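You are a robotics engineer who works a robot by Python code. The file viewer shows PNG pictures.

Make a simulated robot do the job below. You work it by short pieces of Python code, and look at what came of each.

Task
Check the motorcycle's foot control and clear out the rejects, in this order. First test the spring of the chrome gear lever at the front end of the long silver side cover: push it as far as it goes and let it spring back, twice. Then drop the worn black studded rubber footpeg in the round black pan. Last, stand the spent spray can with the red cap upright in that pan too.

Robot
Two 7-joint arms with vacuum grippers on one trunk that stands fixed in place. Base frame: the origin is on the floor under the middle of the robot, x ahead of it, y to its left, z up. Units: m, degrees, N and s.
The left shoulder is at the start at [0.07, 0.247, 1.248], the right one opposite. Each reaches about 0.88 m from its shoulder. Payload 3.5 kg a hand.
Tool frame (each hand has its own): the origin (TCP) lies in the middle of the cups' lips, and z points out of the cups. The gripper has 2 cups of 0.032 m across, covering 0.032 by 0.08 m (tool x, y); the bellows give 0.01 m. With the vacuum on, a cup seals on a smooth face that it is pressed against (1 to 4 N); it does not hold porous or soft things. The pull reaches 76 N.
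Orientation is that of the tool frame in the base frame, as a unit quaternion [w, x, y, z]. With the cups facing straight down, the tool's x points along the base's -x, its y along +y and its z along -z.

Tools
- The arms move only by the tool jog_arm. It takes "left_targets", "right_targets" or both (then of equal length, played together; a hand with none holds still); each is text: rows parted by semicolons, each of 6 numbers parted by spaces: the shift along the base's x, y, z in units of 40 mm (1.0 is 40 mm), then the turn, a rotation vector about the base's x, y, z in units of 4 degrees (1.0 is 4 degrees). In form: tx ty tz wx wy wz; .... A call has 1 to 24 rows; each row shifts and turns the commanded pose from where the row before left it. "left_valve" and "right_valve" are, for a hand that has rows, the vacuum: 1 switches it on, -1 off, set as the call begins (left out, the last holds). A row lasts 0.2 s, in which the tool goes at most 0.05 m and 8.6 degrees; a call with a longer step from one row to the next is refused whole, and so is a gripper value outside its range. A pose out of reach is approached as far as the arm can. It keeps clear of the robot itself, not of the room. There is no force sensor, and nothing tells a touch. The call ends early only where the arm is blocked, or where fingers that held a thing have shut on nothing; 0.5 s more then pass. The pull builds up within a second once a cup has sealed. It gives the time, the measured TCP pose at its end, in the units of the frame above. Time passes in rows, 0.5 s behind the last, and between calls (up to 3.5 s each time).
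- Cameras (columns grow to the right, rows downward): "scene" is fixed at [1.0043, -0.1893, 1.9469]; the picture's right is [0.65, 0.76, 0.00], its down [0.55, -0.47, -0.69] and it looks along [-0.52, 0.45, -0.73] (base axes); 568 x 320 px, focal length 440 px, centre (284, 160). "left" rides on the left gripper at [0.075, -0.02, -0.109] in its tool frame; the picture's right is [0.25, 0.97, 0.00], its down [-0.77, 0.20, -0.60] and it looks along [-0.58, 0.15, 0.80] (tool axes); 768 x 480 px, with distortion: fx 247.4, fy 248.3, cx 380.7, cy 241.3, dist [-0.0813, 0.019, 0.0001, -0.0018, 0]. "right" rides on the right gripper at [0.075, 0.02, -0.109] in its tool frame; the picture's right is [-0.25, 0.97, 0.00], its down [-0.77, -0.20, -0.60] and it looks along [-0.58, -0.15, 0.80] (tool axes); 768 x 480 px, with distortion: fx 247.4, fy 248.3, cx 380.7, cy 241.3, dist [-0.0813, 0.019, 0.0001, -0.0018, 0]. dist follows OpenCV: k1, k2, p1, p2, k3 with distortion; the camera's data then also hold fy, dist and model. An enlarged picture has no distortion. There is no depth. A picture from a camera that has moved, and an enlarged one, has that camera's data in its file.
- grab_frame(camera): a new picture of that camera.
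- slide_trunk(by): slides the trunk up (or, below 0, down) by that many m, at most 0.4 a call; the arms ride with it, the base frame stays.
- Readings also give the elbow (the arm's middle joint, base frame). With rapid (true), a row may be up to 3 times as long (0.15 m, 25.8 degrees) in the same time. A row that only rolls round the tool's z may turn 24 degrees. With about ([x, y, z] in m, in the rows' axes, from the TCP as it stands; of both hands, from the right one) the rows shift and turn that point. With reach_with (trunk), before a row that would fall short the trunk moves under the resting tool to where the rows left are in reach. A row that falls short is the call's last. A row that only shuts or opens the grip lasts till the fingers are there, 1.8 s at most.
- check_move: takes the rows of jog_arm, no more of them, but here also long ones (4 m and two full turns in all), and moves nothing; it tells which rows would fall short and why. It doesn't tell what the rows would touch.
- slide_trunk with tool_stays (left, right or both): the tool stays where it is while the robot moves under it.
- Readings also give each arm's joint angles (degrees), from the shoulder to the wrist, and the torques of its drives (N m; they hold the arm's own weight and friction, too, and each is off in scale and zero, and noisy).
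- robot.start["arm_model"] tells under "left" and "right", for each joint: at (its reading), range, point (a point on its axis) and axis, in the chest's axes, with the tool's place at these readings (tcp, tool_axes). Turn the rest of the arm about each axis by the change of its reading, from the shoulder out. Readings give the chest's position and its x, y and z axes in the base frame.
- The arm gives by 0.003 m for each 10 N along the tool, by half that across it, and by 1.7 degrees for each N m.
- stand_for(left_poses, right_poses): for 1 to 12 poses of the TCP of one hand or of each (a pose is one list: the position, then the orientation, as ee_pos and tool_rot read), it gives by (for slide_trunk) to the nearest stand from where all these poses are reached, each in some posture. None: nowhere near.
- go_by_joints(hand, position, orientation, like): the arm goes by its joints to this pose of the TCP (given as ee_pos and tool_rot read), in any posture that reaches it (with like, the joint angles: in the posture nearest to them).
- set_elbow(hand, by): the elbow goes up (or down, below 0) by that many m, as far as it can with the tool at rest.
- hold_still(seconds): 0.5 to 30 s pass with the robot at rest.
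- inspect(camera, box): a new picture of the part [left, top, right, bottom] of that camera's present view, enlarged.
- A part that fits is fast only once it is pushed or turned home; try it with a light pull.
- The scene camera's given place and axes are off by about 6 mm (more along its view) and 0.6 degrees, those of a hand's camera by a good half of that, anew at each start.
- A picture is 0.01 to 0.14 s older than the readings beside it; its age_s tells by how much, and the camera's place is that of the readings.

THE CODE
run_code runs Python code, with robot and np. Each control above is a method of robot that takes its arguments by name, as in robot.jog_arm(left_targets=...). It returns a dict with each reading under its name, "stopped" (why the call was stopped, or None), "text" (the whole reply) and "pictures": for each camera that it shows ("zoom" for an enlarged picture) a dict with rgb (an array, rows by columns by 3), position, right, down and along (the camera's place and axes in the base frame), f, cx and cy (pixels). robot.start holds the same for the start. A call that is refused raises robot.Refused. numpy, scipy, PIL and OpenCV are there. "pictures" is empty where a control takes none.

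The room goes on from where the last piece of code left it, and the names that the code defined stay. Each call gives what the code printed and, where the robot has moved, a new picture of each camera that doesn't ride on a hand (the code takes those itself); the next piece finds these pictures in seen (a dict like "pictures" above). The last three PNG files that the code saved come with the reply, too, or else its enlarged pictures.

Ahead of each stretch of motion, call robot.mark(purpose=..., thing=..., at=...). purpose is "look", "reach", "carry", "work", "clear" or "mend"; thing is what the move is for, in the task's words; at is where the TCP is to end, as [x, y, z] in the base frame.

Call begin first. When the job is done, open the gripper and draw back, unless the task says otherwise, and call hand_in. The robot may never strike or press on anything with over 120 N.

Request:
begin()

```text
The code runs in /workdir/runs/start0.
t: 0.0
left_ee_pos: [0.4393, 0.4935, 1.3525]
left_tool_rot: [0.0, 0.001, 1.0, 0.0]
left_joint angles: [162.4, 3.7, -49.1, 86.5, -45.5, -74.7, -3.8]
left_joint torques: [11.41, -7.0, -2.18, -6.31, 0.04, -0.1, -0.1]
left_elbow: [0.1965, 0.2933, 1.5806]
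right_ee_pos: [0.3818, 0.0672, 1.3627]
right_tool_rot: [0.0, -0.001, 1.0, 0.0]
right_joint angles: [163.8, -7.6, 60.7, 84.6, 49.1, -76.1, 12.1]
right_joint torques: [10.57, 8.84, 2.58, -7.17, 0.06, 0.14, -0.09]
right_elbow: [0.1827, -0.1706, 1.5815]
trunk travel left (down, up): [-0.744, 0.096]
chest position: [0.0003, 0.0005, 1.248]
chest axes: [[1.0, 0.0004, -0.0001], [-0.0004, 1.0, -0.0002], [0.0001, 0.0002, 1.0]]
at 0 s; pictures: scene
```

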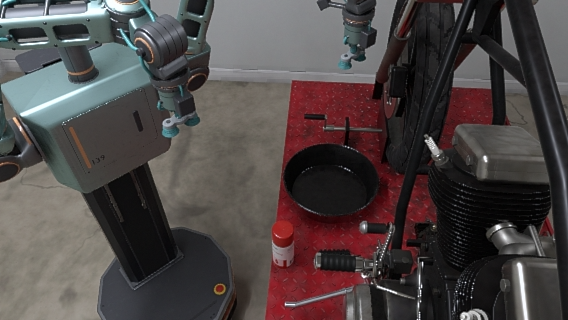

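```python
from PIL import Image
import json
print(robot.start.keys())
print(robot.start['arm_model'])
def save(p,name,scale=1):
    im=Image.fromarray(p['rgb'])
    if scale!=1: im=im.resize((int(im.width*scale),int(im.height*scale)),Image.LANCZOS)
    im.save(name)
z=robot.inspect(camera='scene',box=[250,180,450,320]); print(z['text']); save(z['pictures']['zoom'],'a.png')
l=robot.grab_frame(camera='left'); r=robot.grab_frame(camera='right')
save(l['pictures']['left'],'l.png');save(r['pictures']['right'],'r.png')
print({k:v for k,v in l['pictures']['left'].items() if k!='rgb'})
print({k:v for k,v in z['pictures']['zoom'].items() if k!='rgb'})
```

```text
dict_keys(['stopped', 'text', 't', 'left_ee_pos', 'left_tool_rot', 'left_joint angles', 'left_joint torques', 'left_elbow', 'right_ee_pos', 'right_tool_rot', 'right_joint angles', 'right_joint torques', 'right_elbow', 'trunk travel left (down, up)', 'chest position', 'chest axes', 'pictures', 'arm_model'])
{'left': {'at': [162.43, 3.68, -49.14, 86.48, -45.53, -74.71, -3.82], 'range': [[-66.0, 170.0], [-23.0, 147.0], [-147.0, 147.0], [2.0, 144.0], [-84.0, 84.0], [-115.0, 115.0], [-172.0, 172.0]], 'point': [[0.0699, 0.174, 0.0001], [0.0699, 0.2465, 0.0001], [0.1021, 0.2533, 0.1021], [0.1963, 0.2928, 0.3325], [0.3649, 0.4873, 0.3151], [0.4397, 0.4923, 0.2946], [0.4397, 0.4923, 0.2396]], 'axis': [[0.0, -1.0, -0.0002], [-0.9534, -0.0001, 0.3017], [-0.3011, -0.0641, -0.9514], [-0.7337, 0.6529, 0.1882], [0.2631, 0.0176, 0.9646], [0.067, -0.9978, 0.0], [0.0, 0.0, 1.0]], 'slides': [False, False, False, False, False, False, False], 'tcp': [0.4397, 0.4923, 0.1046], 'tool_axes': [[-1.0, -0.0003, 0.0], [-0.0003, 1.0, 0.0], [0.0, 0.0, -1.0]]}, 'right': {'at': [163.78, -7.63, 60.67, 84.59, 49.1, -76.13, 12.13], 'range': [[-66.0, 170.0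], [-23.0, 147.0], [-147.0, 147.0], [2.0, 144.0], [-84.0, 84.0], [-115.0, 115.0], [-172.0, 172.0]], 'point': [[0.0699, -0.1744, 0.0], [0.0699, -0.2469, 0.0], [0.0995, -0.2327, 0.102], [0.1824, -0.1727, 0.3323], [0.308, 0.0524, 0.3223], [0.3817, 0.0682, 0.3037], [0.3817, 0.0682, 0.2487]], 'axis': [[0.0, -1.0, -0.0002], [0.9602, 0.0001, -0.2793], [0.2768, 0.1326, 0.9517], [-0.8553, 0.4855, 0.1811], [-0.2343, -0.0506, -0.9708], [0.2107, -0.9776, 0.0001], [0.0001, -0.0001, -1.0]], 'slides': [False, False, False, False, False, False, False], 'tcp': [0.3817, 0.0682, 0.1137], 'tool_axes': [[-1.0, -0.0006, -0.0001], [-0.0006, 1.0, -0.0001], [0.0001, -0.0001, -1.0]]}}
2.29 times; it has an f, cx and cy of its own
{'position': array([0.3639, 0.4742, 1.4597]), 'right': array([-0.2544,  0.9671,  0.    ]), 'down': array([0.7718, 0.203 , 0.6027]), 'along': array([ 0.5828,  0.1534, -0.798 ]), 'f': 247.4, 'cx': 380.7, 'cy': 241.3, 'fy': 248.3, 'dist': array([-0.0813,  0.019 ,  0.0001, -0.0018,  0.    ]), 'model': 'radial', 'age_s': 0.027}
{'position': array([ 1.0043, -0.1893,  1.9469]), 'right': array([0.6523, 0.758 , 0.    ]), 'down': array([ 0.5507, -0.4739, -0.6871]), 'along': array([-0.5208,  0.4482, -0.7266]), 'f': 1004.8, 'cx': 133.1, 'cy': -45.7, 'age_s': 0.048}
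at 0 s; pictures: a.png, l.png, r.png
```

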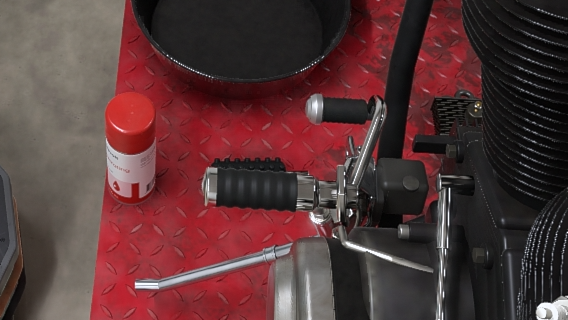

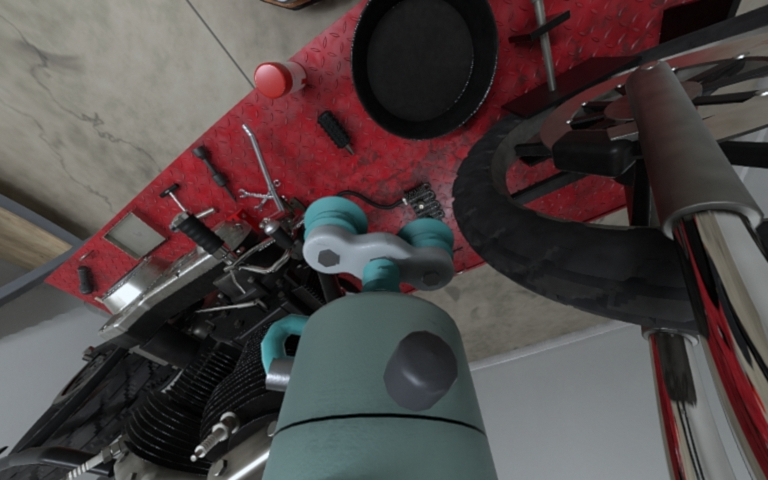

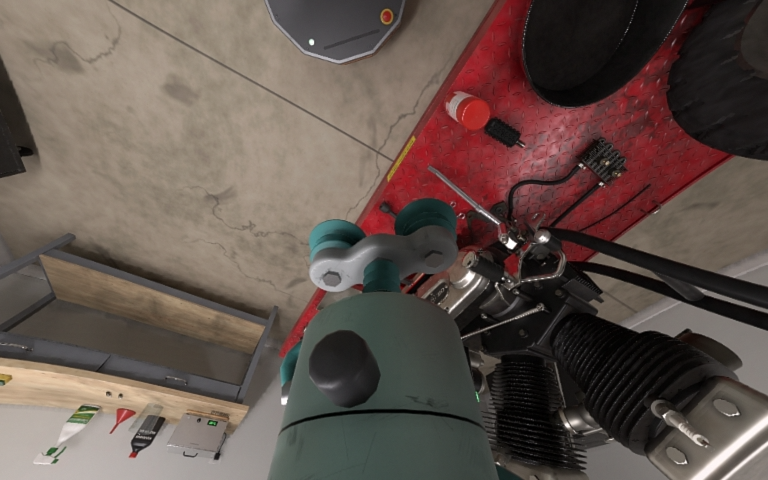

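```python
z1=robot.inspect(camera='scene',box=[335,205,430,290])['pictures']['zoom']; save(z1,'a.png',2)
z2=robot.inspect(camera='left',box=[150,120,350,300])['pictures']['zoom']; save(z2,'b.png',1.5)
z3=robot.inspect(camera='right',box=[420,160,620,320])['pictures']['zoom']; save(z3,'c.png',1.5)
for z in (z1,z2,z3): print(z['rgb'].shape,{k:v for k,v in z.items() if k!='rgb'})
```

```text
(320, 568, 3) {'position': array([ 1.0043, -0.1893,  1.9469]), 'right': array([0.6523, 0.758 , 0.    ]), 'down': array([ 0.5507, -0.4739, -0.6871]), 'along': array([-0.5208,  0.4482, -0.7266]), 'f': 1655.0, 'cx': -86.8, 'cy': -169.4, 'age_s': 0.048}
(480, 768, 3) {'position': array([0.3639, 0.4742, 1.4597]), 'right': array([-0.2544,  0.9671,  0.    ]), 'down': array([0.7718, 0.203 , 0.6027]), 'along': array([ 0.5828,  0.1534, -0.798 ]), 'f': 618.2, 'cx': 731.2, 'cy': 324.4, 'age_s': 0.027}
(480, 768, 3) {'position': array([0.3057, 0.0892, 1.4702]), 'right': array([ 0.2524,  0.9676, -0.0024]), 'down': array([ 0.7722, -0.1999,  0.6032]), 'along': array([ 0.5832, -0.1541, -0.7976]), 'f': 689.1, 'cx': -32.0, 'cy': 244.0, 'age_s': 0.052}
at 0 s; pictures: a.png, b.png, c.png
```

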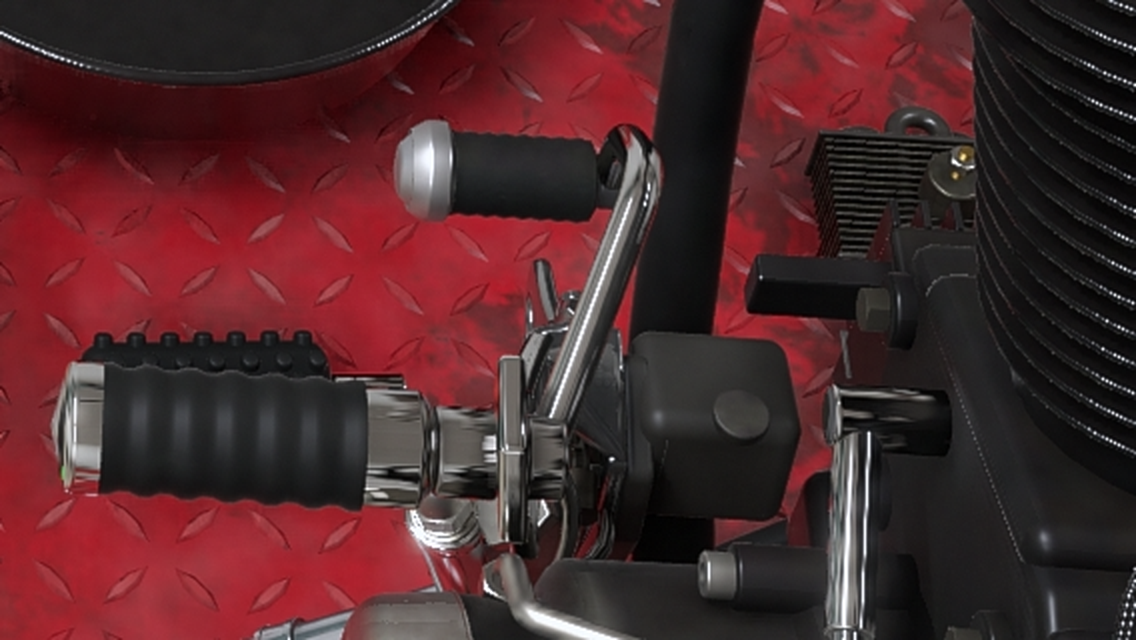

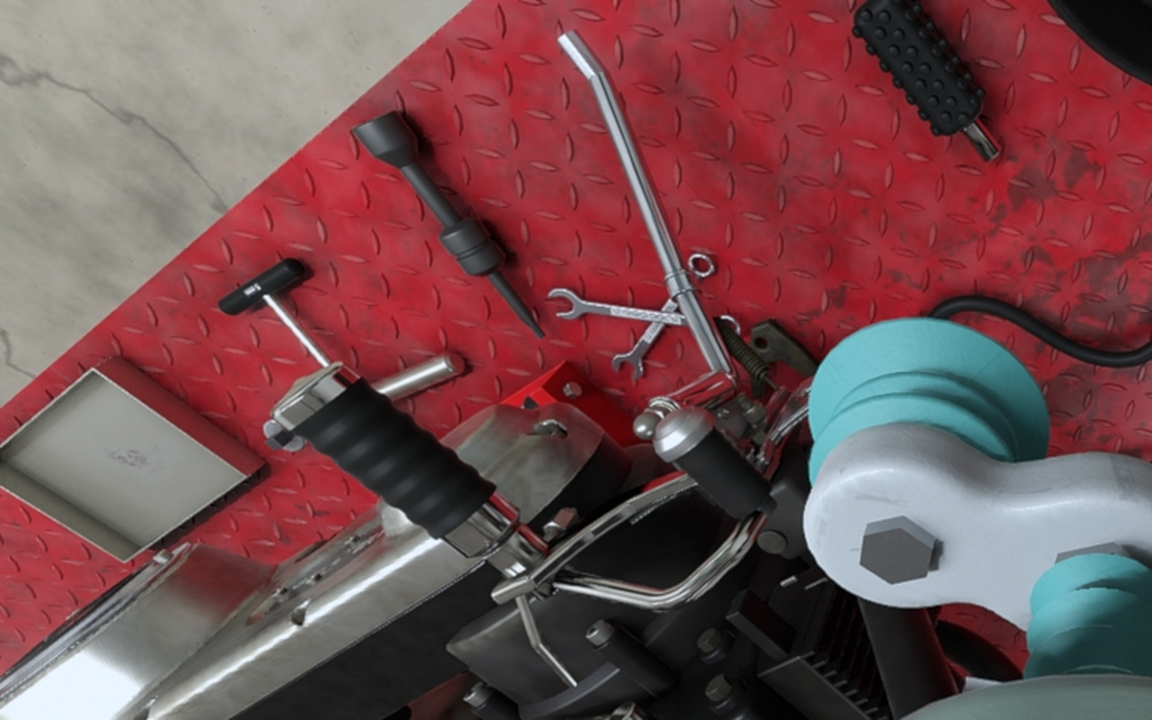

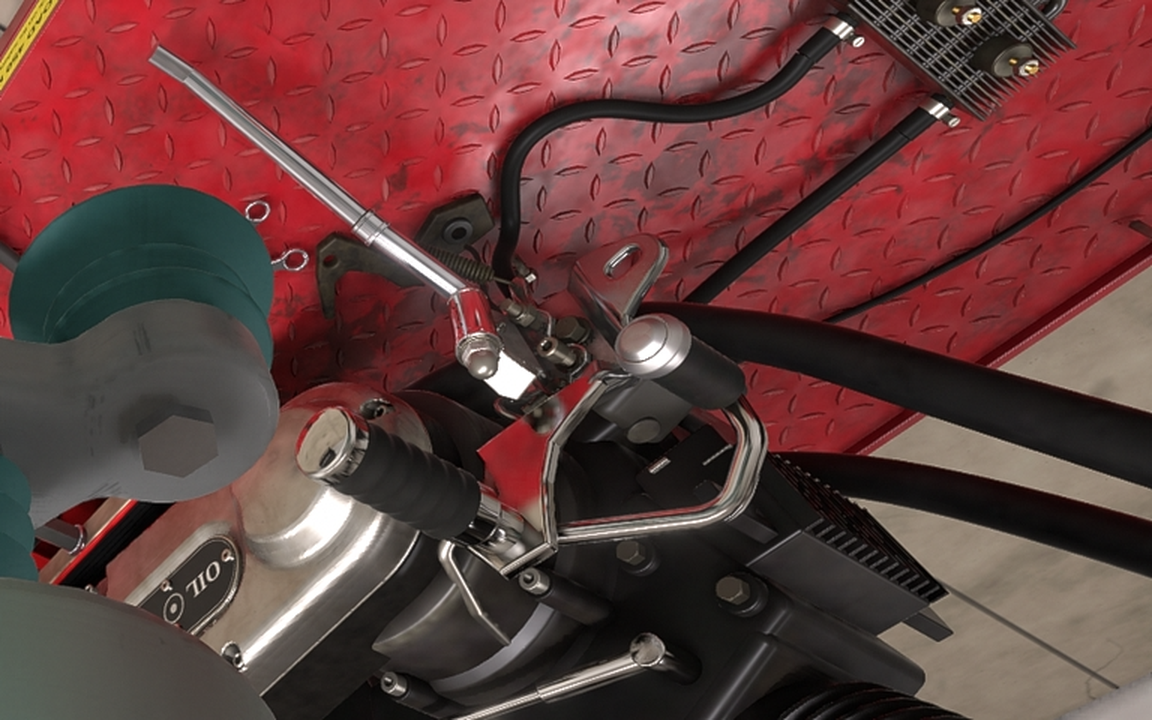

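```python
import cv2
from scipy.spatial.transform import Rotation as R
np.set_printoptions(precision=4,suppress=True)
def ray(p,u,v,s=1):
    u=(u+0.5)/s-0.5; v=(v+0.5)/s-0.5
    fy=p.get('fy',p['f'])
    if 'dist' in p and p['dist'] is not None:
        K=np.array([[p['f'],0,p['cx']],[0,fy,p['cy']],[0,0,1.]])
        x,y=cv2.undistortPointsIter(np.array([[[u,v]]],float),K,np.array(p['dist'],float),None,None,(3,100,1e-9))[0,0]
    else:
        x=(u-p['cx'])/p['f'];y=(v-p['cy'])/fy
    d=np.array(p['along'])+x*np.array(p['right'])+y*np.array(p['down'])
    return np.array(p['position'],float),d/np.linalg.norm(d)
def tri(*rays):
    A=np.zeros((3,3));b=np.zeros(3)
    for o,d in rays:
        M=np.eye(3)-np.outer(d,d);A+=M;b+=M@o
    X=np.linalg.solve(A,b)
    return X,[round(float(np.linalg.norm(np.cross(X-o,d))),4) for o,d in rays]
def onz(r,z):
    o,d=r;return o+d*(z-o[2])/d[2]
def proj(p,X,s=1):
    X=np.atleast_2d(X)-np.array(p['position'])
    c=np.stack([X@np.array(p['right']),X@np.array(p['down']),X@np.array(p['along'])],1)
    K=np.array([[p['f'],0,p['cx']],[0,p.get('fy',p['f']),p['cy']],[0,0,1.]])
    d=np.array(p['dist'],float) if 'dist' in p else np.zeros(5)
    uv=cv2.projectPoints(c,np.zeros(3),np.zeros(3),K,d)[0][:,0]
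    return (uv+0.5)*s-0.5
for n,a,b,c in [('toe cap',(402,170),(674,428),(645,342)),('toe inner',(598,180),(755,500),(725,385)),('pegcap',(58,428),(303,385),(320,445)),('pivot',(550,460),(535,585),(548,548)),('btn',(740,415),(772,543),(645,430))]:
    print(n,tri(ray(z1,*a,2),ray(z2,*b,1.5),ray(z3,*c,1.5)))
y1=robot.inspect(camera='scene',box=[255,130,395,280])['pictures']['zoom']; save(y1,'a.png',2)
y2=robot.inspect(camera='left',box=[240,40,380,170])['pictures']['zoom']; save(y2,'b.png',1.5)
y3=robot.inspect(camera='right',box=[430,75,550,165])['pictures']['zoom']; save(y3,'c.png',1.5)
```

```text
toe cap (array([0.6652, 0.3367, 1.0739]), [0.0053, 0.0019, 0.0037])
toe inner (array([0.7058, 0.3795, 1.0714]), [0.0082, 0.0051, 0.0034])
pegcap (array([0.669 , 0.1806, 1.096 ]), [0.0059, 0.0032, 0.0045])
pivot (array([0.7665, 0.2807, 1.1021]), [0.0061, 0.0079, 0.0045])
btn (array([0.7779, 0.3772, 1.0233]), [0.0072, 0.003, 0.0045])
at 0 s; pictures: a.png, b.png, c.png
```

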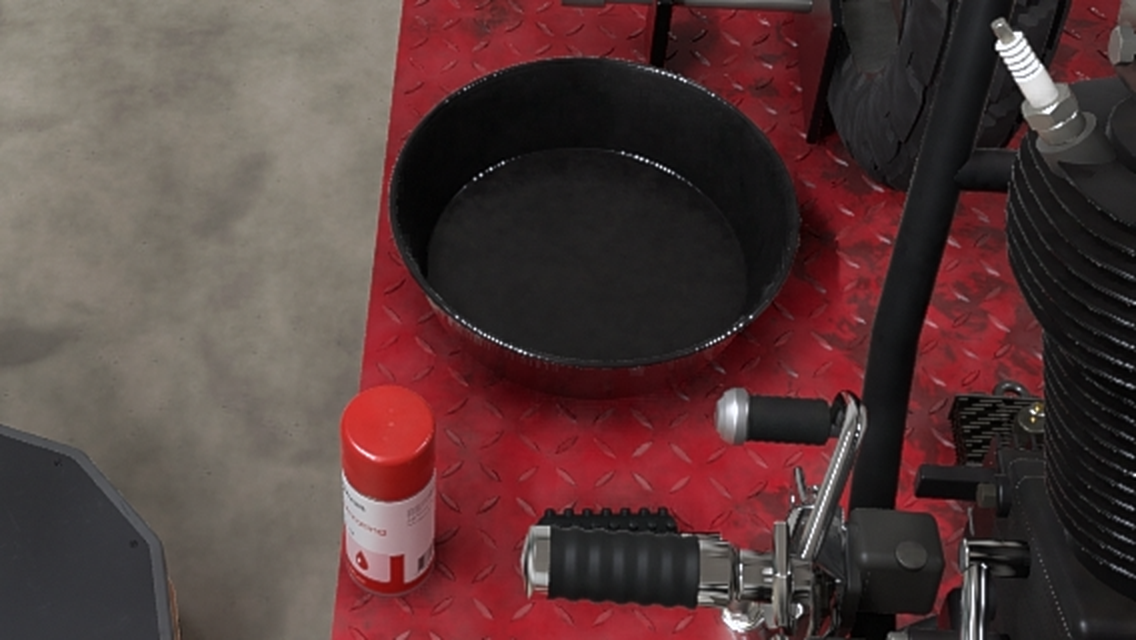

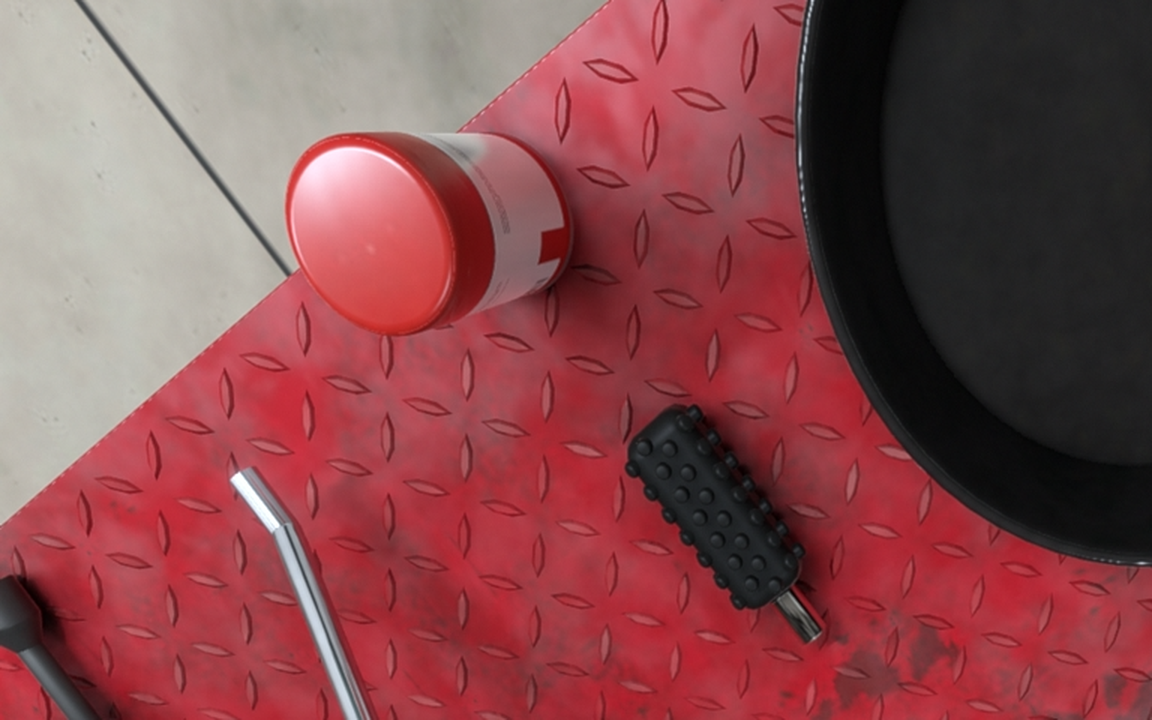

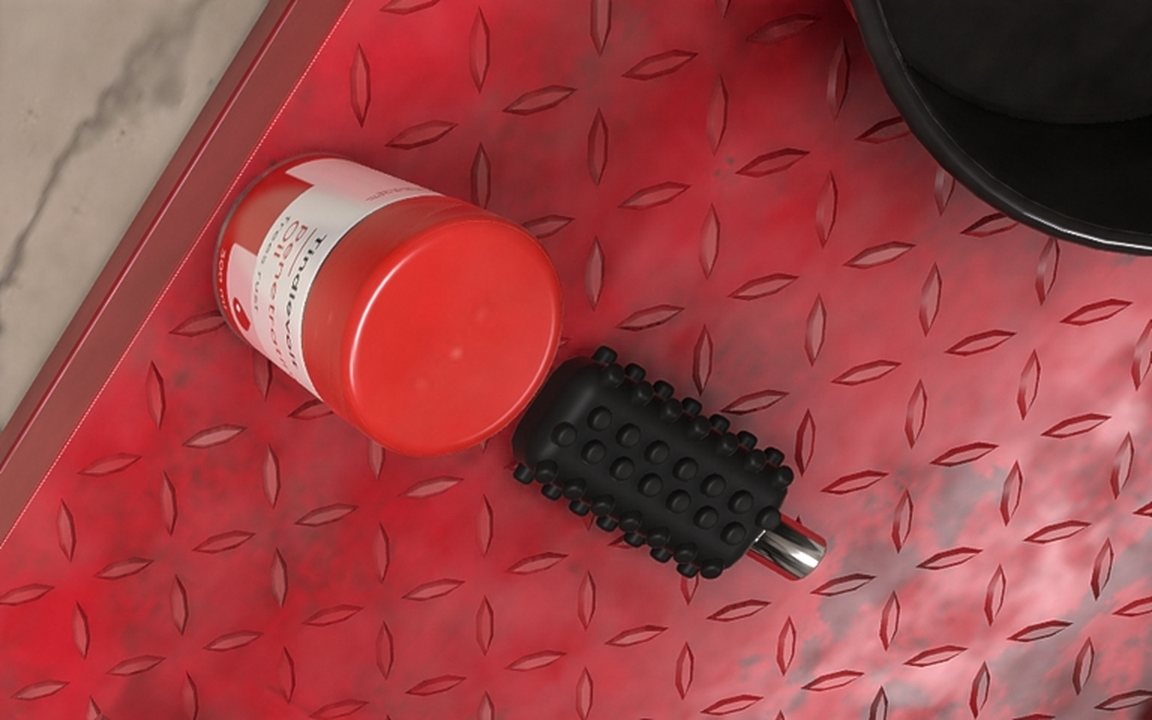

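```python
print('cap',tri(ray(y1,391,425,2),ray(y2,370,248,1.5),ray(y3,457,353,1.5)))
print('cap lr',tri(ray(y2,370,248,1.5),ray(y3,457,353,1.5)))
print('peg stub end',tri(ray(y2,812,635,1.5),ray(y3,815,563,1.5)))
print('peg stub root',tri(ray(y2,785,595,1.5),ray(y3,760,538,1.5)))
print('peg free end',tri(ray(y2,655,432,1.5),ray(y3,548,408,1.5)))
print('stand tip',tri(ray(z2,567,37,1.5),ray(z3,157,52,1.5)))
x1=robot.inspect(camera='left',box=[300,100,370,165])['pictures']['zoom']; save(x1,'a.png',1.5)
x2=robot.inspect(camera='left',box=[330,0,590,160])['pictures']['zoom']; save(x2,'b.png',1.5)
x3=robot.inspect(camera='right',box=[490,0,720,140])['pictures']['zoom']; save(x3,'c.png',1.5)
```

```text
cap (array([0.4542, 0.271 , 0.8946]), [0.0089, 0.0032, 0.0065])
cap lr (array([0.4536, 0.2663, 0.8879]), [0.0009, 0.0009])
peg stub end (array([0.6078, 0.4525, 0.7295]), [0.0017, 0.0017])
peg stub root (array([0.5928, 0.4329, 0.724 ]), [0.0031, 0.0031])
peg free end (array([0.5256, 0.3512, 0.72  ]), [0.0005, 0.0005])
stand tip (array([0.5885, 0.1594, 0.7709]), [0.001, 0.001])
at 0 s; pictures: a.png, b.png, c.png
```

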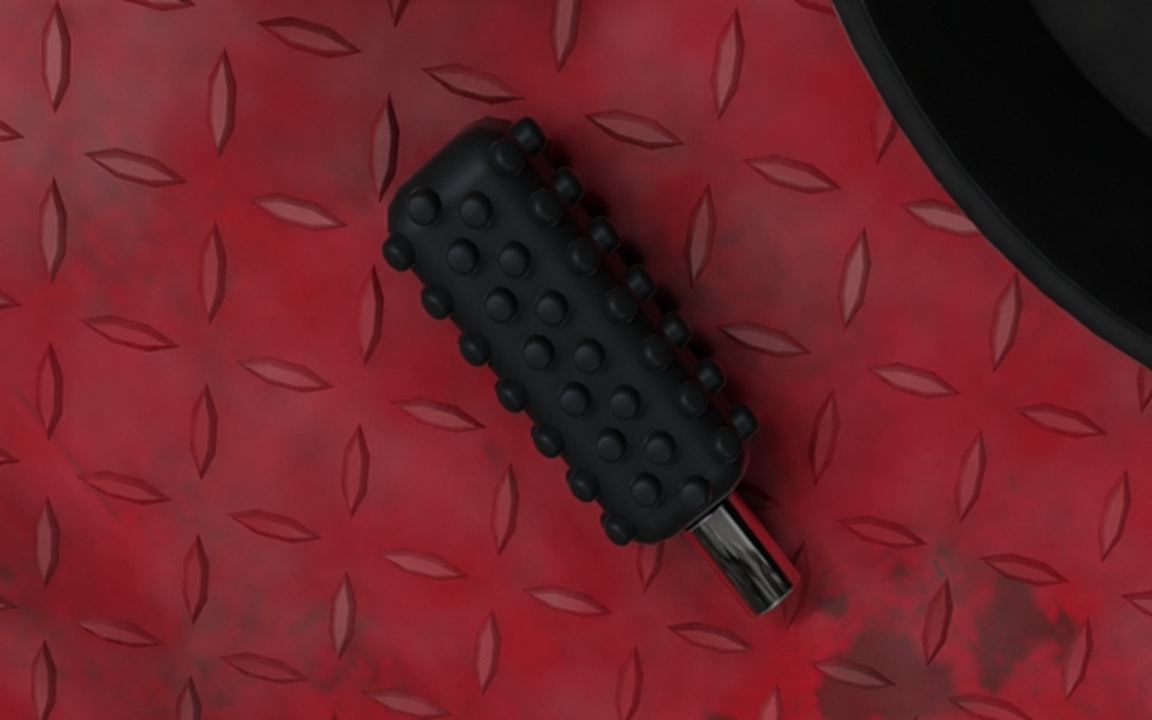

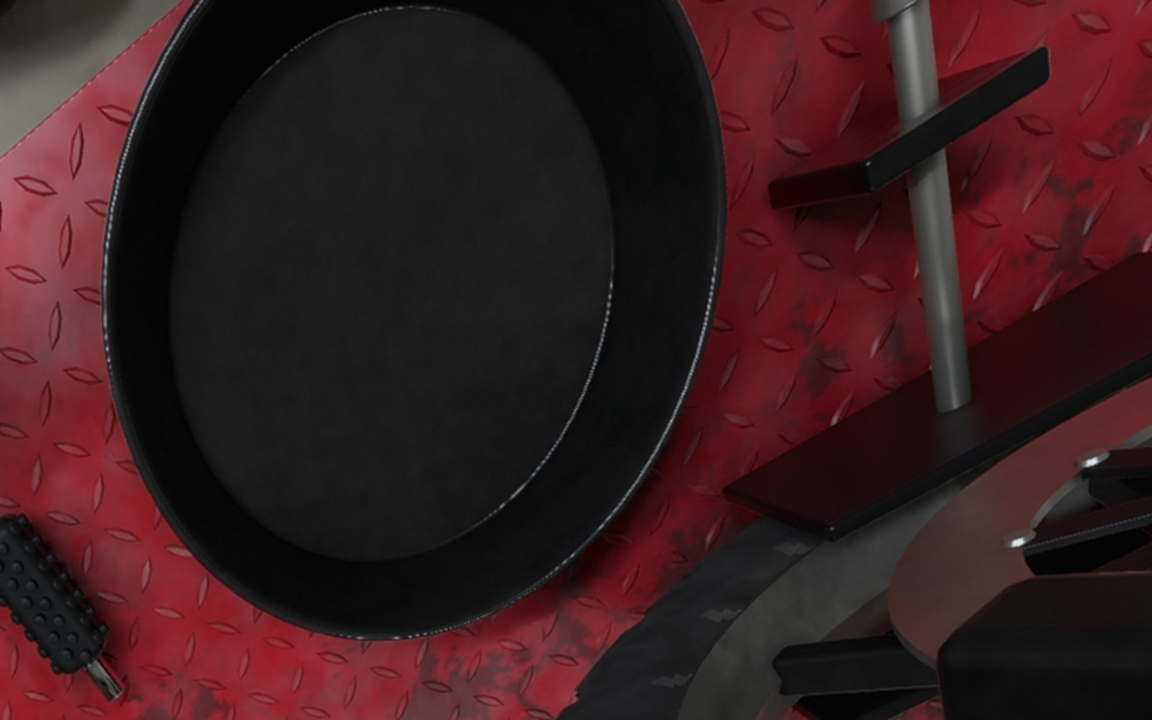

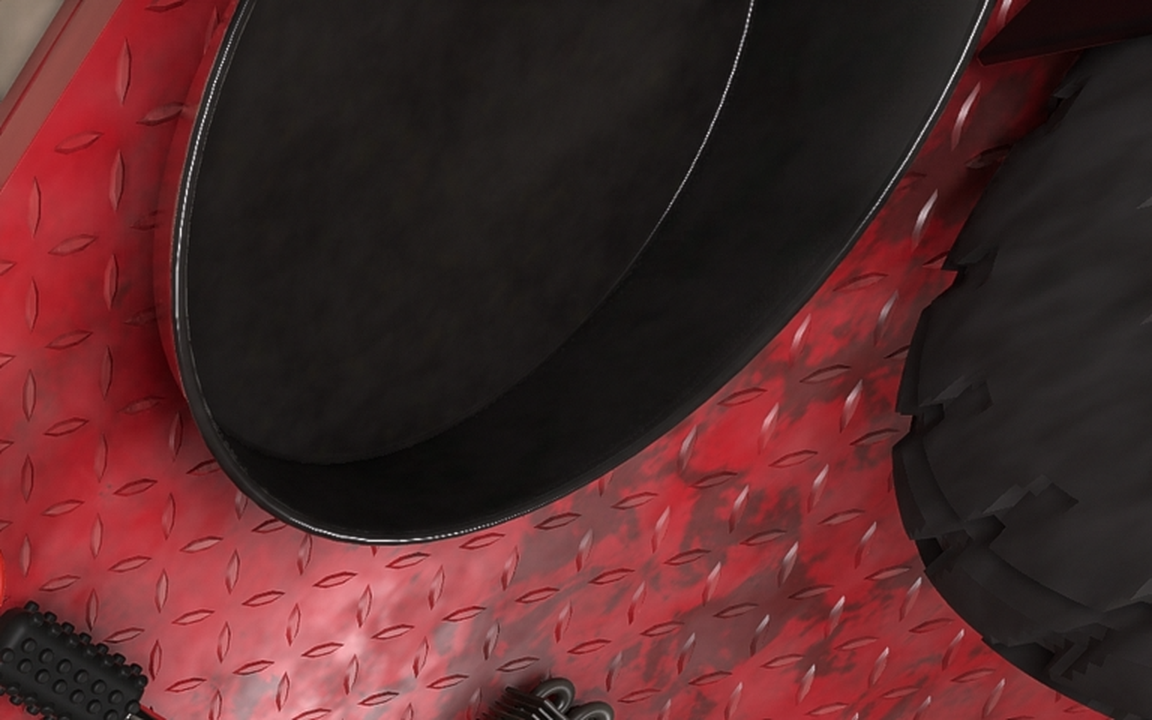

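```python
from scipy.optimize import least_squares
def fitcirc(obs,x0):
    def res(x):
        out=[]
        for r in obs:
            P=onz(r,x[2]);out.append(np.hypot(P[0]-x[0],P[1]-x[1])-x[3])
        return out
    s=least_squares(res,x0);return s.x,np.abs(s.fun).max()
rimS=[ray(y1,*p,2) for p in [(390,205),(595,57),(800,220),(595,368),(450,322),(740,333),(450,102),(730,103)]]
rimL=[ray(x2,*p,1.5) for p in [(102,300),(380,639),(725,180),(200,560),(600,540),(140,100),(690,30)]]
rimR=[ray(x3,*p,1.5) for p in [(171,300),(390,546),(700,402),(900,178),(205,80),(245,495)]]
print(fitcirc(rimS+rimL+rimR,[0.4,0.55,0.8,0.16]))
print(fitcirc(rimL+rimR,[0.4,0.55,0.8,0.16]))
botL=[ray(x2,*p,1.5) for p in [(170,300),(370,561),(612,250),(410,7),(270,68),(540,468)]]
botR=[ray(x3,*p,1.5) for p in [(751,10),(690,175),(600,298),(330,463),(450,425)]]
print(fitcirc(botL+botR,[0.4,0.55,0.7,0.13]))
def rect(p,z,x0=0.3,x1=0.8,y0=0.1,y1=0.6,res=0.0007):
    xs=np.arange(x1,x0,-res);ys=np.arange(y1,y0,-res)
    X,Y=np.meshgrid(xs,ys,indexing='ij')
    uv=proj(p,np.stack([X.ravel(),Y.ravel(),np.full(X.size,z)],1)).astype(np.float32).reshape(*X.shape,2)
    return cv2.remap(p['rgb'],uv[...,0],uv[...,1],cv2.INTER_LINEAR)
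A=rect(y2,0.70);B=rect(y3,0.70)
Image.fromarray(np.hstack([A,B])).save('a.png')
Image.fromarray((A//2+B//2)).save('b.png')
```

```text
(array([0.3476, 0.5761, 0.7983, 0.1665]), np.float64(0.013936074200872728))
(array([0.346 , 0.5733, 0.7887, 0.1683]), np.float64(0.002091004835917204))
(array([0.3466, 0.5729, 0.7049, 0.1361]), np.float64(0.0016218261603081485))
at 0 s; pictures: a.png, b.png
```

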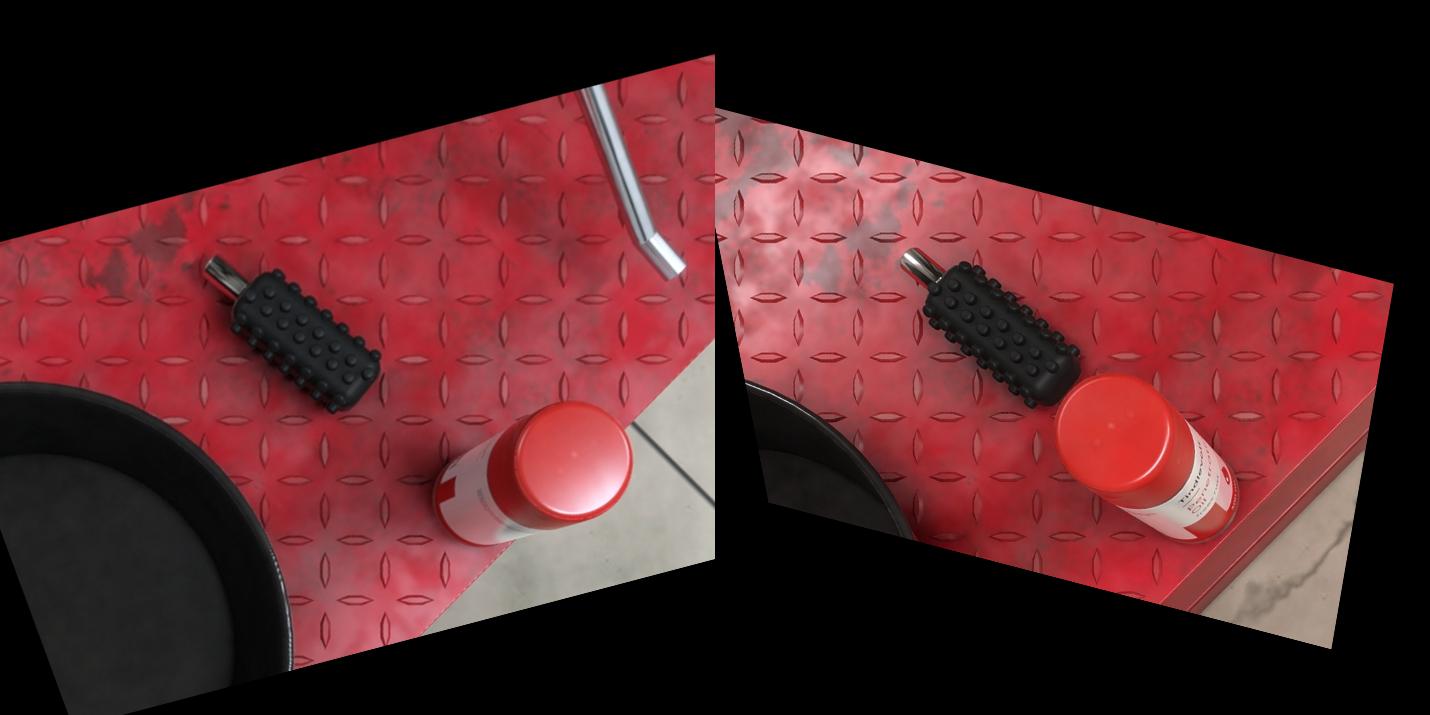

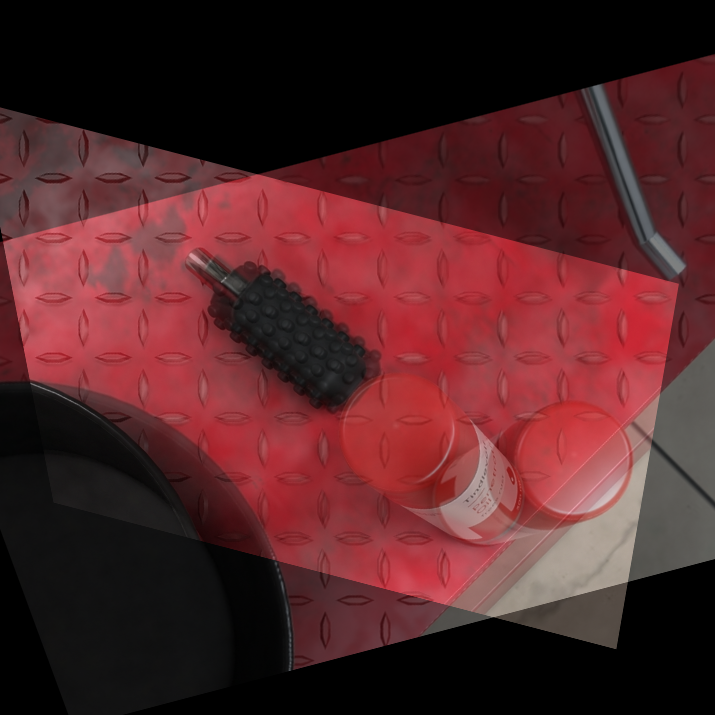

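```python
w1=robot.inspect(camera='scene',box=[110,0,250,150])['pictures']['zoom']; save(w1,'a.png',2)
w2=robot.inspect(camera='scene',box=[300,0,420,80])['pictures']['zoom']; save(w2,'b.png',2)
w3=robot.inspect(camera='scene',box=[300,0,568,200])['pictures']['zoom']; save(w3,'c.png',2)
```

```text
at 0 s; pictures: a.png, b.png, c.png
```

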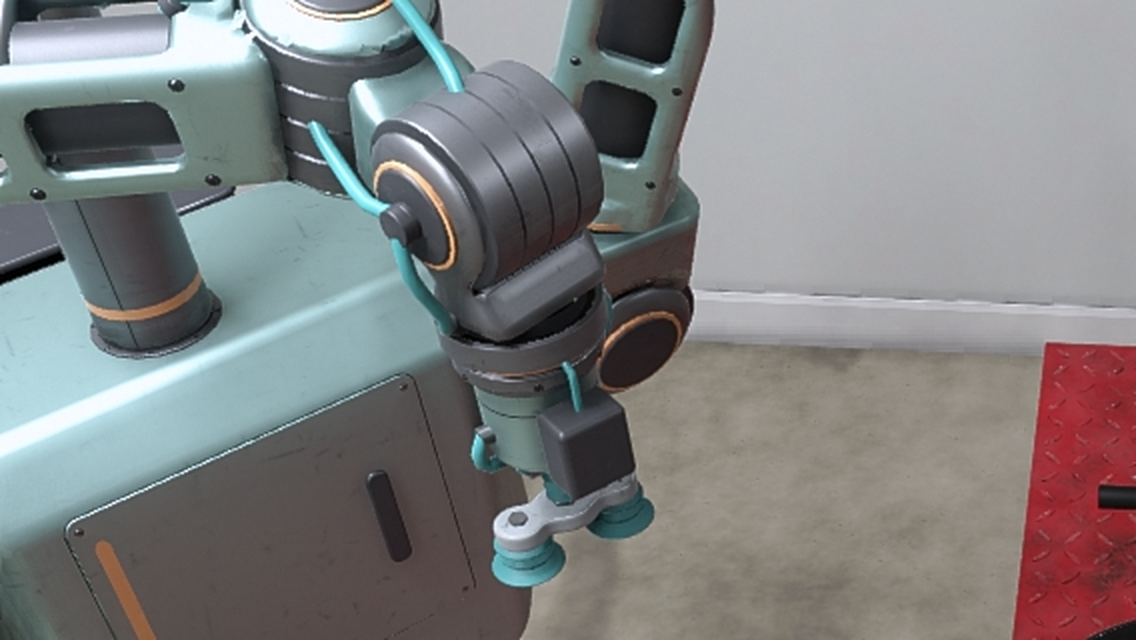

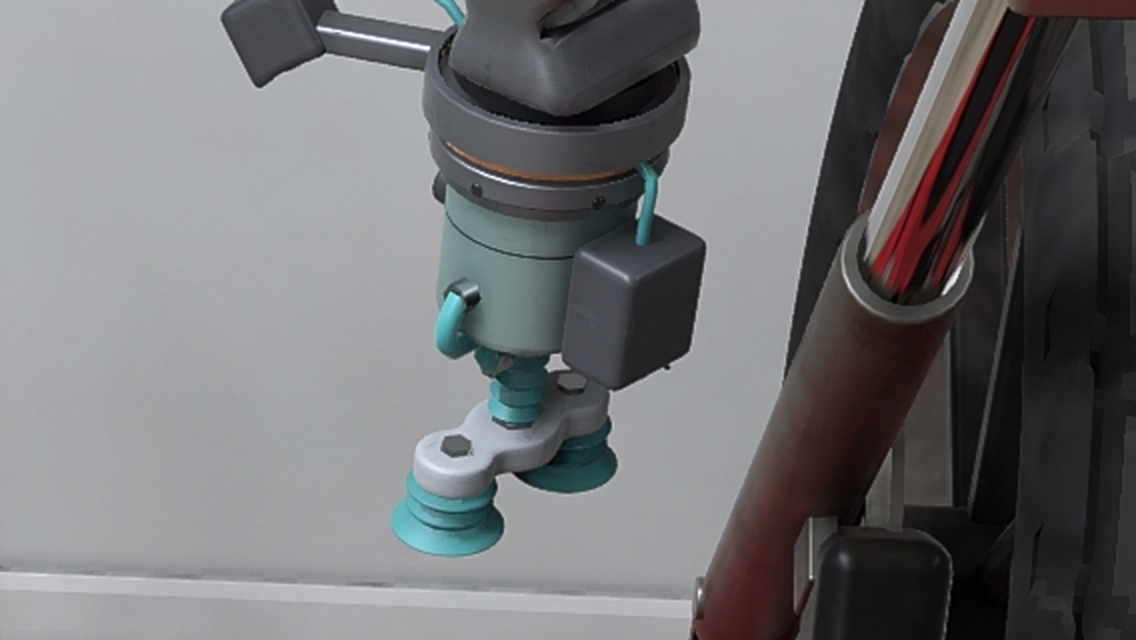

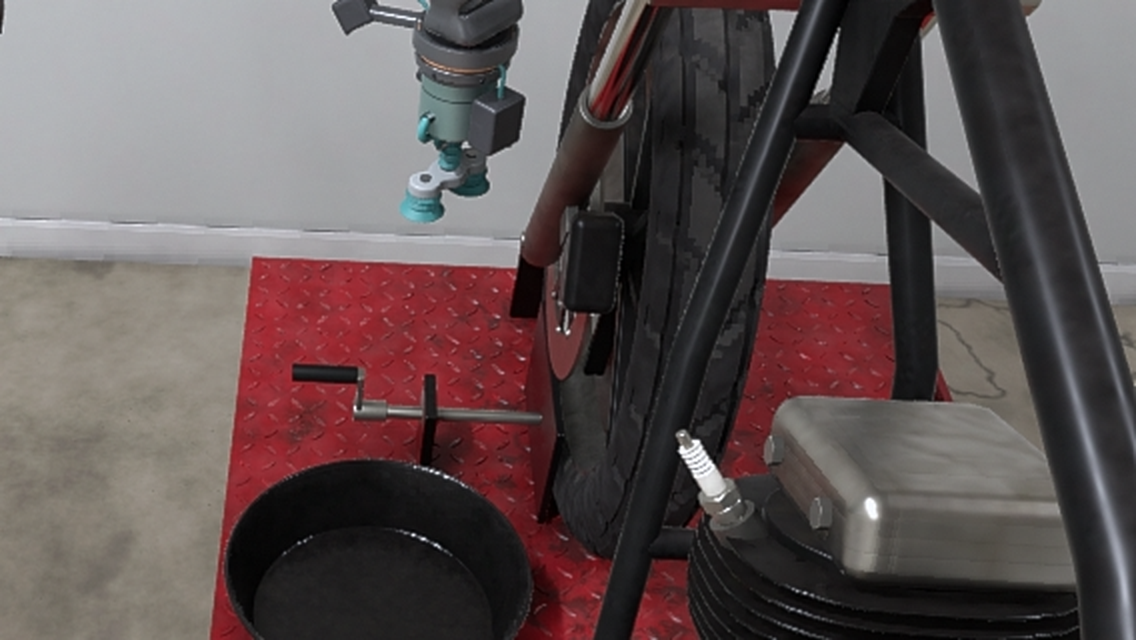

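```python
v1=robot.inspect(camera='left',box=[205,205,310,290])['pictures']['zoom']; save(v1,'a.png',1.5)
v2=robot.inspect(camera='right',box=[485,220,580,305])['pictures']['zoom']; save(v2,'b.png',1.5)
v3=robot.inspect(camera='right',box=[520,200,768,480])['pictures']['zoom']; save(v3,'c.png',1.5)
```

```text
at 0 s; pictures: a.png, b.png, c.png
```

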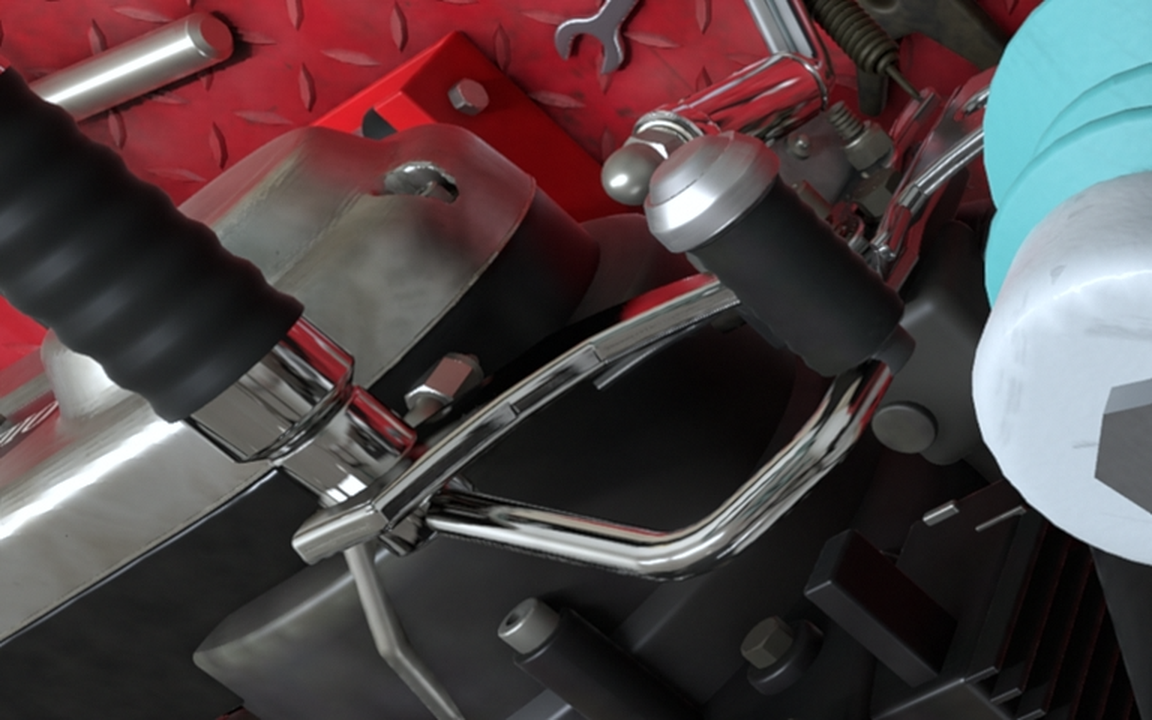

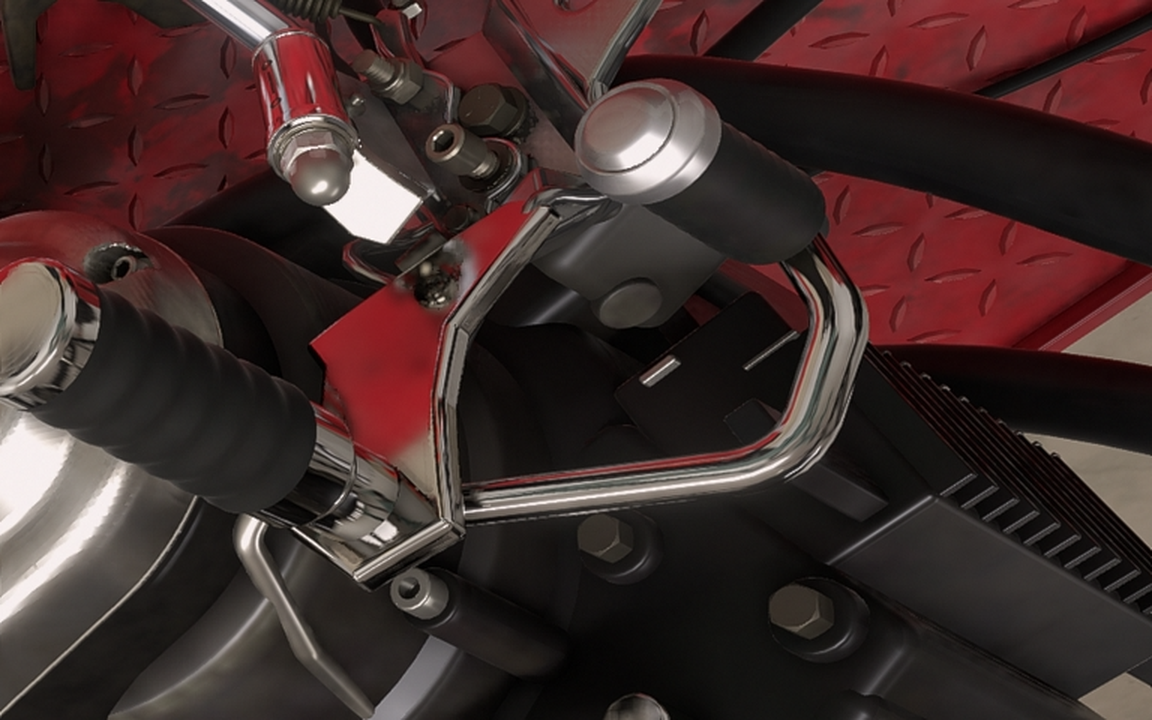

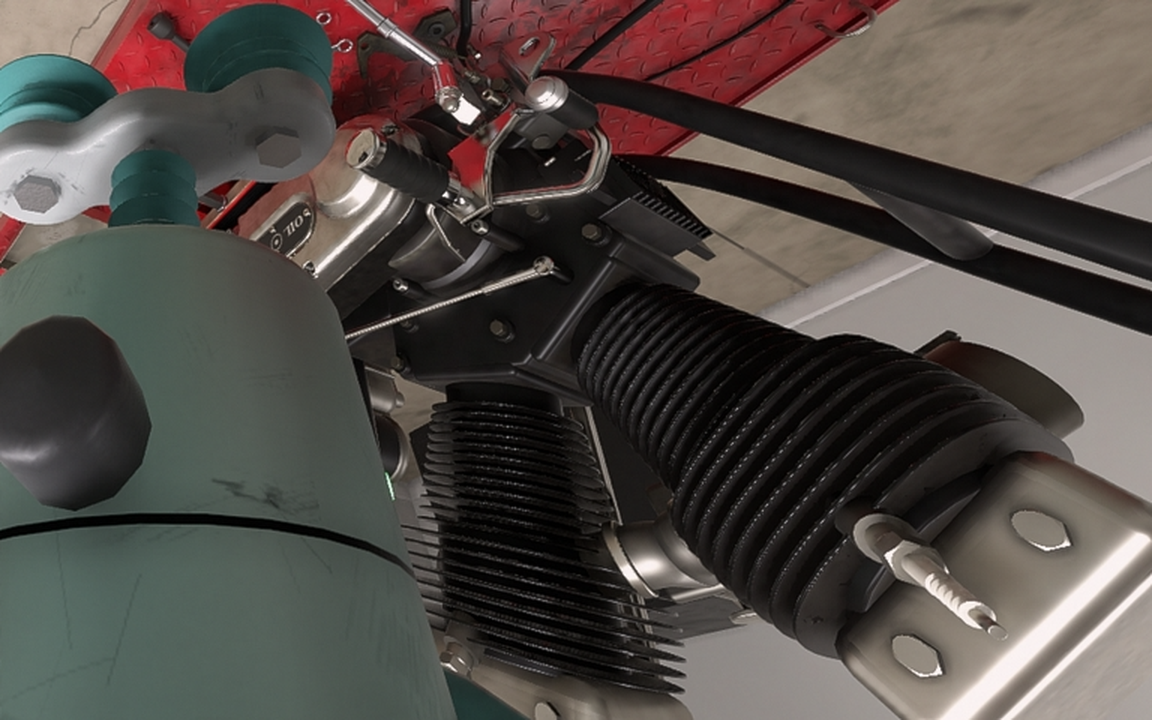

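```python
ein=np.array([1,1,0])/2**.5; efw=np.array([-1,1,0])/2**.5
def bk(P): return np.array([P@efw,P@ein,P[2]])
pts={'btn':((903,427),(630,302),(740,415)),'sock':((513,620),(409,590),(703,574)),'capface':((688,163),(622,125),(397,170)),'caprim':((715,200),(652,143),(445,170)),'inner':((838,322),(768,207),(595,180)),'rodbend':((392,650),(305,645),(522,610)),'pegrub_in':((235,352),(272,445),(365,445)),'pegroot':((372,462),(395,520),(495,455)),'bend':((685,555),(790,455),(640,170))}
X={}
for n,(a,b,c) in pts.items():
    X[n],e=tri(ray(v1,*a,1.5),ray(v2,*b,1.5)); print(n,X[n],bk(X[n]),e,proj(z1,X[n],2),c)
P,e=tri(ray(z2,303,385,1.5),ray(z3,320,445,1.5));print('pegcap',P,bk(P),e,proj(z1,P,2),(58,428))
P,e=tri(ray(l['pictures']['left'],194,457),ray(v3,996,632,1.5));print('plug',P,bk(P),e,proj(w3,P,2))
# downtube: intersect planes
def plane(r1,r2):
    n=np.cross(r1[1],r2[1]);return r1[0],n/np.linalg.norm(n)
o,n=plane(ray(w3,620,630,2),ray(w3,680,390,2))
for uv in [(700,110),(850,160),(1000,205),(1140,243)]:
    a,d=ray(v3,*uv,1.5);P=a+d*((o-a)@n)/(d@n);print('tube',P,bk(P),proj(w3,P,2))
```

```text
btn [0.7786 0.3738 1.0192] [-0.2862  0.8149  1.0192] [0.0001, 0.0001] [[713.3357 442.5125]] (740, 415)
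sock [0.8192 0.2895 1.0779] [-0.3745  0.784   1.0779] [0.0001, 0.0001] [[677.4752 603.6777]] (703, 574)
capface [0.6644 0.3329 1.0681] [-0.2344  0.7052  1.0681] [0.0006, 0.0006] [[376.0648 195.1362]] (397, 170)
caprim [0.6711 0.3398 1.0702] [-0.2343  0.7148  1.0702] [0.0, 0.0] [[407.2878 193.0473]] (445, 170)
inner [0.6977 0.3693 1.0729] [-0.2322  0.7545  1.0729] [0.0002, 0.0002] [[534.5584 190.3709]] (595, 180)
rodbend [0.8334 0.2597 1.0818] [-0.4056  0.7729  1.0818] [0.0008, 0.0008] [[651.3731 697.36  ]] (522, 610)
pegrub_in [0.7246 0.2412 1.096 ] [-0.3419  0.6829  1.096 ] [0.0018, 0.0018] [[324.5579 445.6926]] (365, 445)
pegroot [0.7498 0.2702 1.1024] [-0.3391  0.7212  1.1024] [0.0047, 0.0047] [[460.5584 434.7551]] (495, 455)
bend [0.7306 0.3517 1.1247] [-0.2679  0.7653  1.1247] [0.0004, 0.0004] [[606.831  193.5028]] (640, 170)
pegcap [0.6704 0.1769 1.0926] [-0.349   0.5991  1.0926] [0.0018, 0.0018] [[ 33.2278 454.3956]] (58, 428)
plug [0.733  0.3663 1.4037] [-0.2593  0.7773  1.4037] [0.0001, 0.0001] [[665.2174 441.8342]]
tube [0.7034 0.4526 1.0875] [-0.1773  0.8174  1.0875] [[609.7223 671.2341]]
tube [0.6846 0.4797 1.1758] [-0.1448  0.8233  1.1758] [[636.8348 562.7973]]
tube [0.6705 0.5007 1.2349] [-0.1201  0.8282  1.2349] [[656.9952 482.1659]]
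tube [0.66   0.5168 1.2744] [-0.1012  0.8321  1.2744] [[671.6322 423.6253]]
at 0 s; pictures: none, as the robot has not moved
```

```python
def Q(Rm):
    q=Rm.as_quat();return [float(q[3]),float(q[0]),float(q[1]),float(q[2])]
def RQ(q): return R.from_quat([q[1],q[2],q[3],q[0]])
Rdown=RQ([0,0,1,0])
def Rz(a): return R.from_euler('z',a,degrees=True)
def wb(fw,i,z): return fw*efw+i*ein+np.array([0,0,z])
def Rlever(lean): return R.from_rotvec(-ein*np.radians(lean))*Rz(-45)*Rdown
print(Rlever(20).as_matrix(), bk(Rlever(20).as_matrix()[:,2]))
for a,b in [((595,355),(455,330)),((512,410),(447,400)),((720,290),(545,210)),((378,515),(455,530)),((303,548),(360,577))]:
    P,e=tri(ray(v1,*a,1.5),ray(v2,*b,1.5));print('plate',bk(P),e)
poses={'lev0':(wb(-0.22,0.713,1.13),Rlever(20)),'lev1':(wb(-0.25,0.713,1.03),Rlever(20)),
'peg':(np.array([0.559,0.392,0.74]),Rz(-39.4)*Rdown),'pegup':(np.array([0.559,0.392,0.88]),Rz(-39.4)*Rdown),
'pan':(np.array([0.35,0.63,0.75]),Rz(-39.4)*Rdown),'can':(np.array([0.47,0.285,0.885]),Rz(-39.4)*Rdown),'canup':(np.array([0.47,0.285,1.03]),Rz(-39.4)*Rdown),'canpan':(np.array([0.37,0.53,0.89]),Rz(-39.4)*Rdown)}
for n,(p,rr) in poses.items():
    print(n,robot.stand_for(left_poses=[list(map(float,p))+Q(rr)])['text'])
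print(robot.stand_for(left_poses=[list(map(float,p))+Q(rr) for p,rr in poses.values()])['text'])
def rowtxt(dp,dR): 
    return ' '.join('%.4f'%v for v in list(dp/0.04)+list(np.degrees(dR.as_rotvec())/4))
cur={'left':(np.array(robot.start['left_ee_pos']),RQ(robot.start['left_tool_rot'])),'right':(np.array(robot.start['right_ee_pos']),RQ(robot.start['right_tool_rot']))}
def rows_of(start,seq):
    p,r_=start;out=[]
    for P,Rr in seq:
        out.append(rowtxt(P-p,Rr*r_.inv()));p,r_=P,Rr
    return '; '.join(out)
print(robot.check_move(left_targets=rows_of(cur['left'],[poses['lev0'],poses['lev1'],poses['lev0'],(wb(-0.14,0.62,1.12),Rz(-40)*Rdown),poses['pegup'],poses['peg'],poses['pegup'],poses['pan']]))['text'])
```

```text
[[-0.6645  0.7071  0.2418]
 [ 0.6645  0.7071 -0.2418]
 [-0.342   0.     -0.9397]] [-0.342  -0.     -0.9397]
plate [-0.3067  0.7384  1.0561] [0.0001, 0.0001]
plate [-0.3168  0.7325  1.0779] [0.0001, 0.0001]
plate [-0.2715  0.7419  1.0434] [0.0031, 0.0031]
plate [-0.3304  0.7257  1.116 ] [0.0009, 0.0009]
plate [-0.3584  0.7251  1.1118] [0.0001, 0.0001]
lev0 by: 0.0
lev1 by: 0.0
peg by: -0.1
pegup by: 0.0
pan by: -0.1
can by: 0.0
canup by: 0.0
canpan by: 0.0
by: -0.1
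every row is in reach
at 0 s; pictures: scene
```

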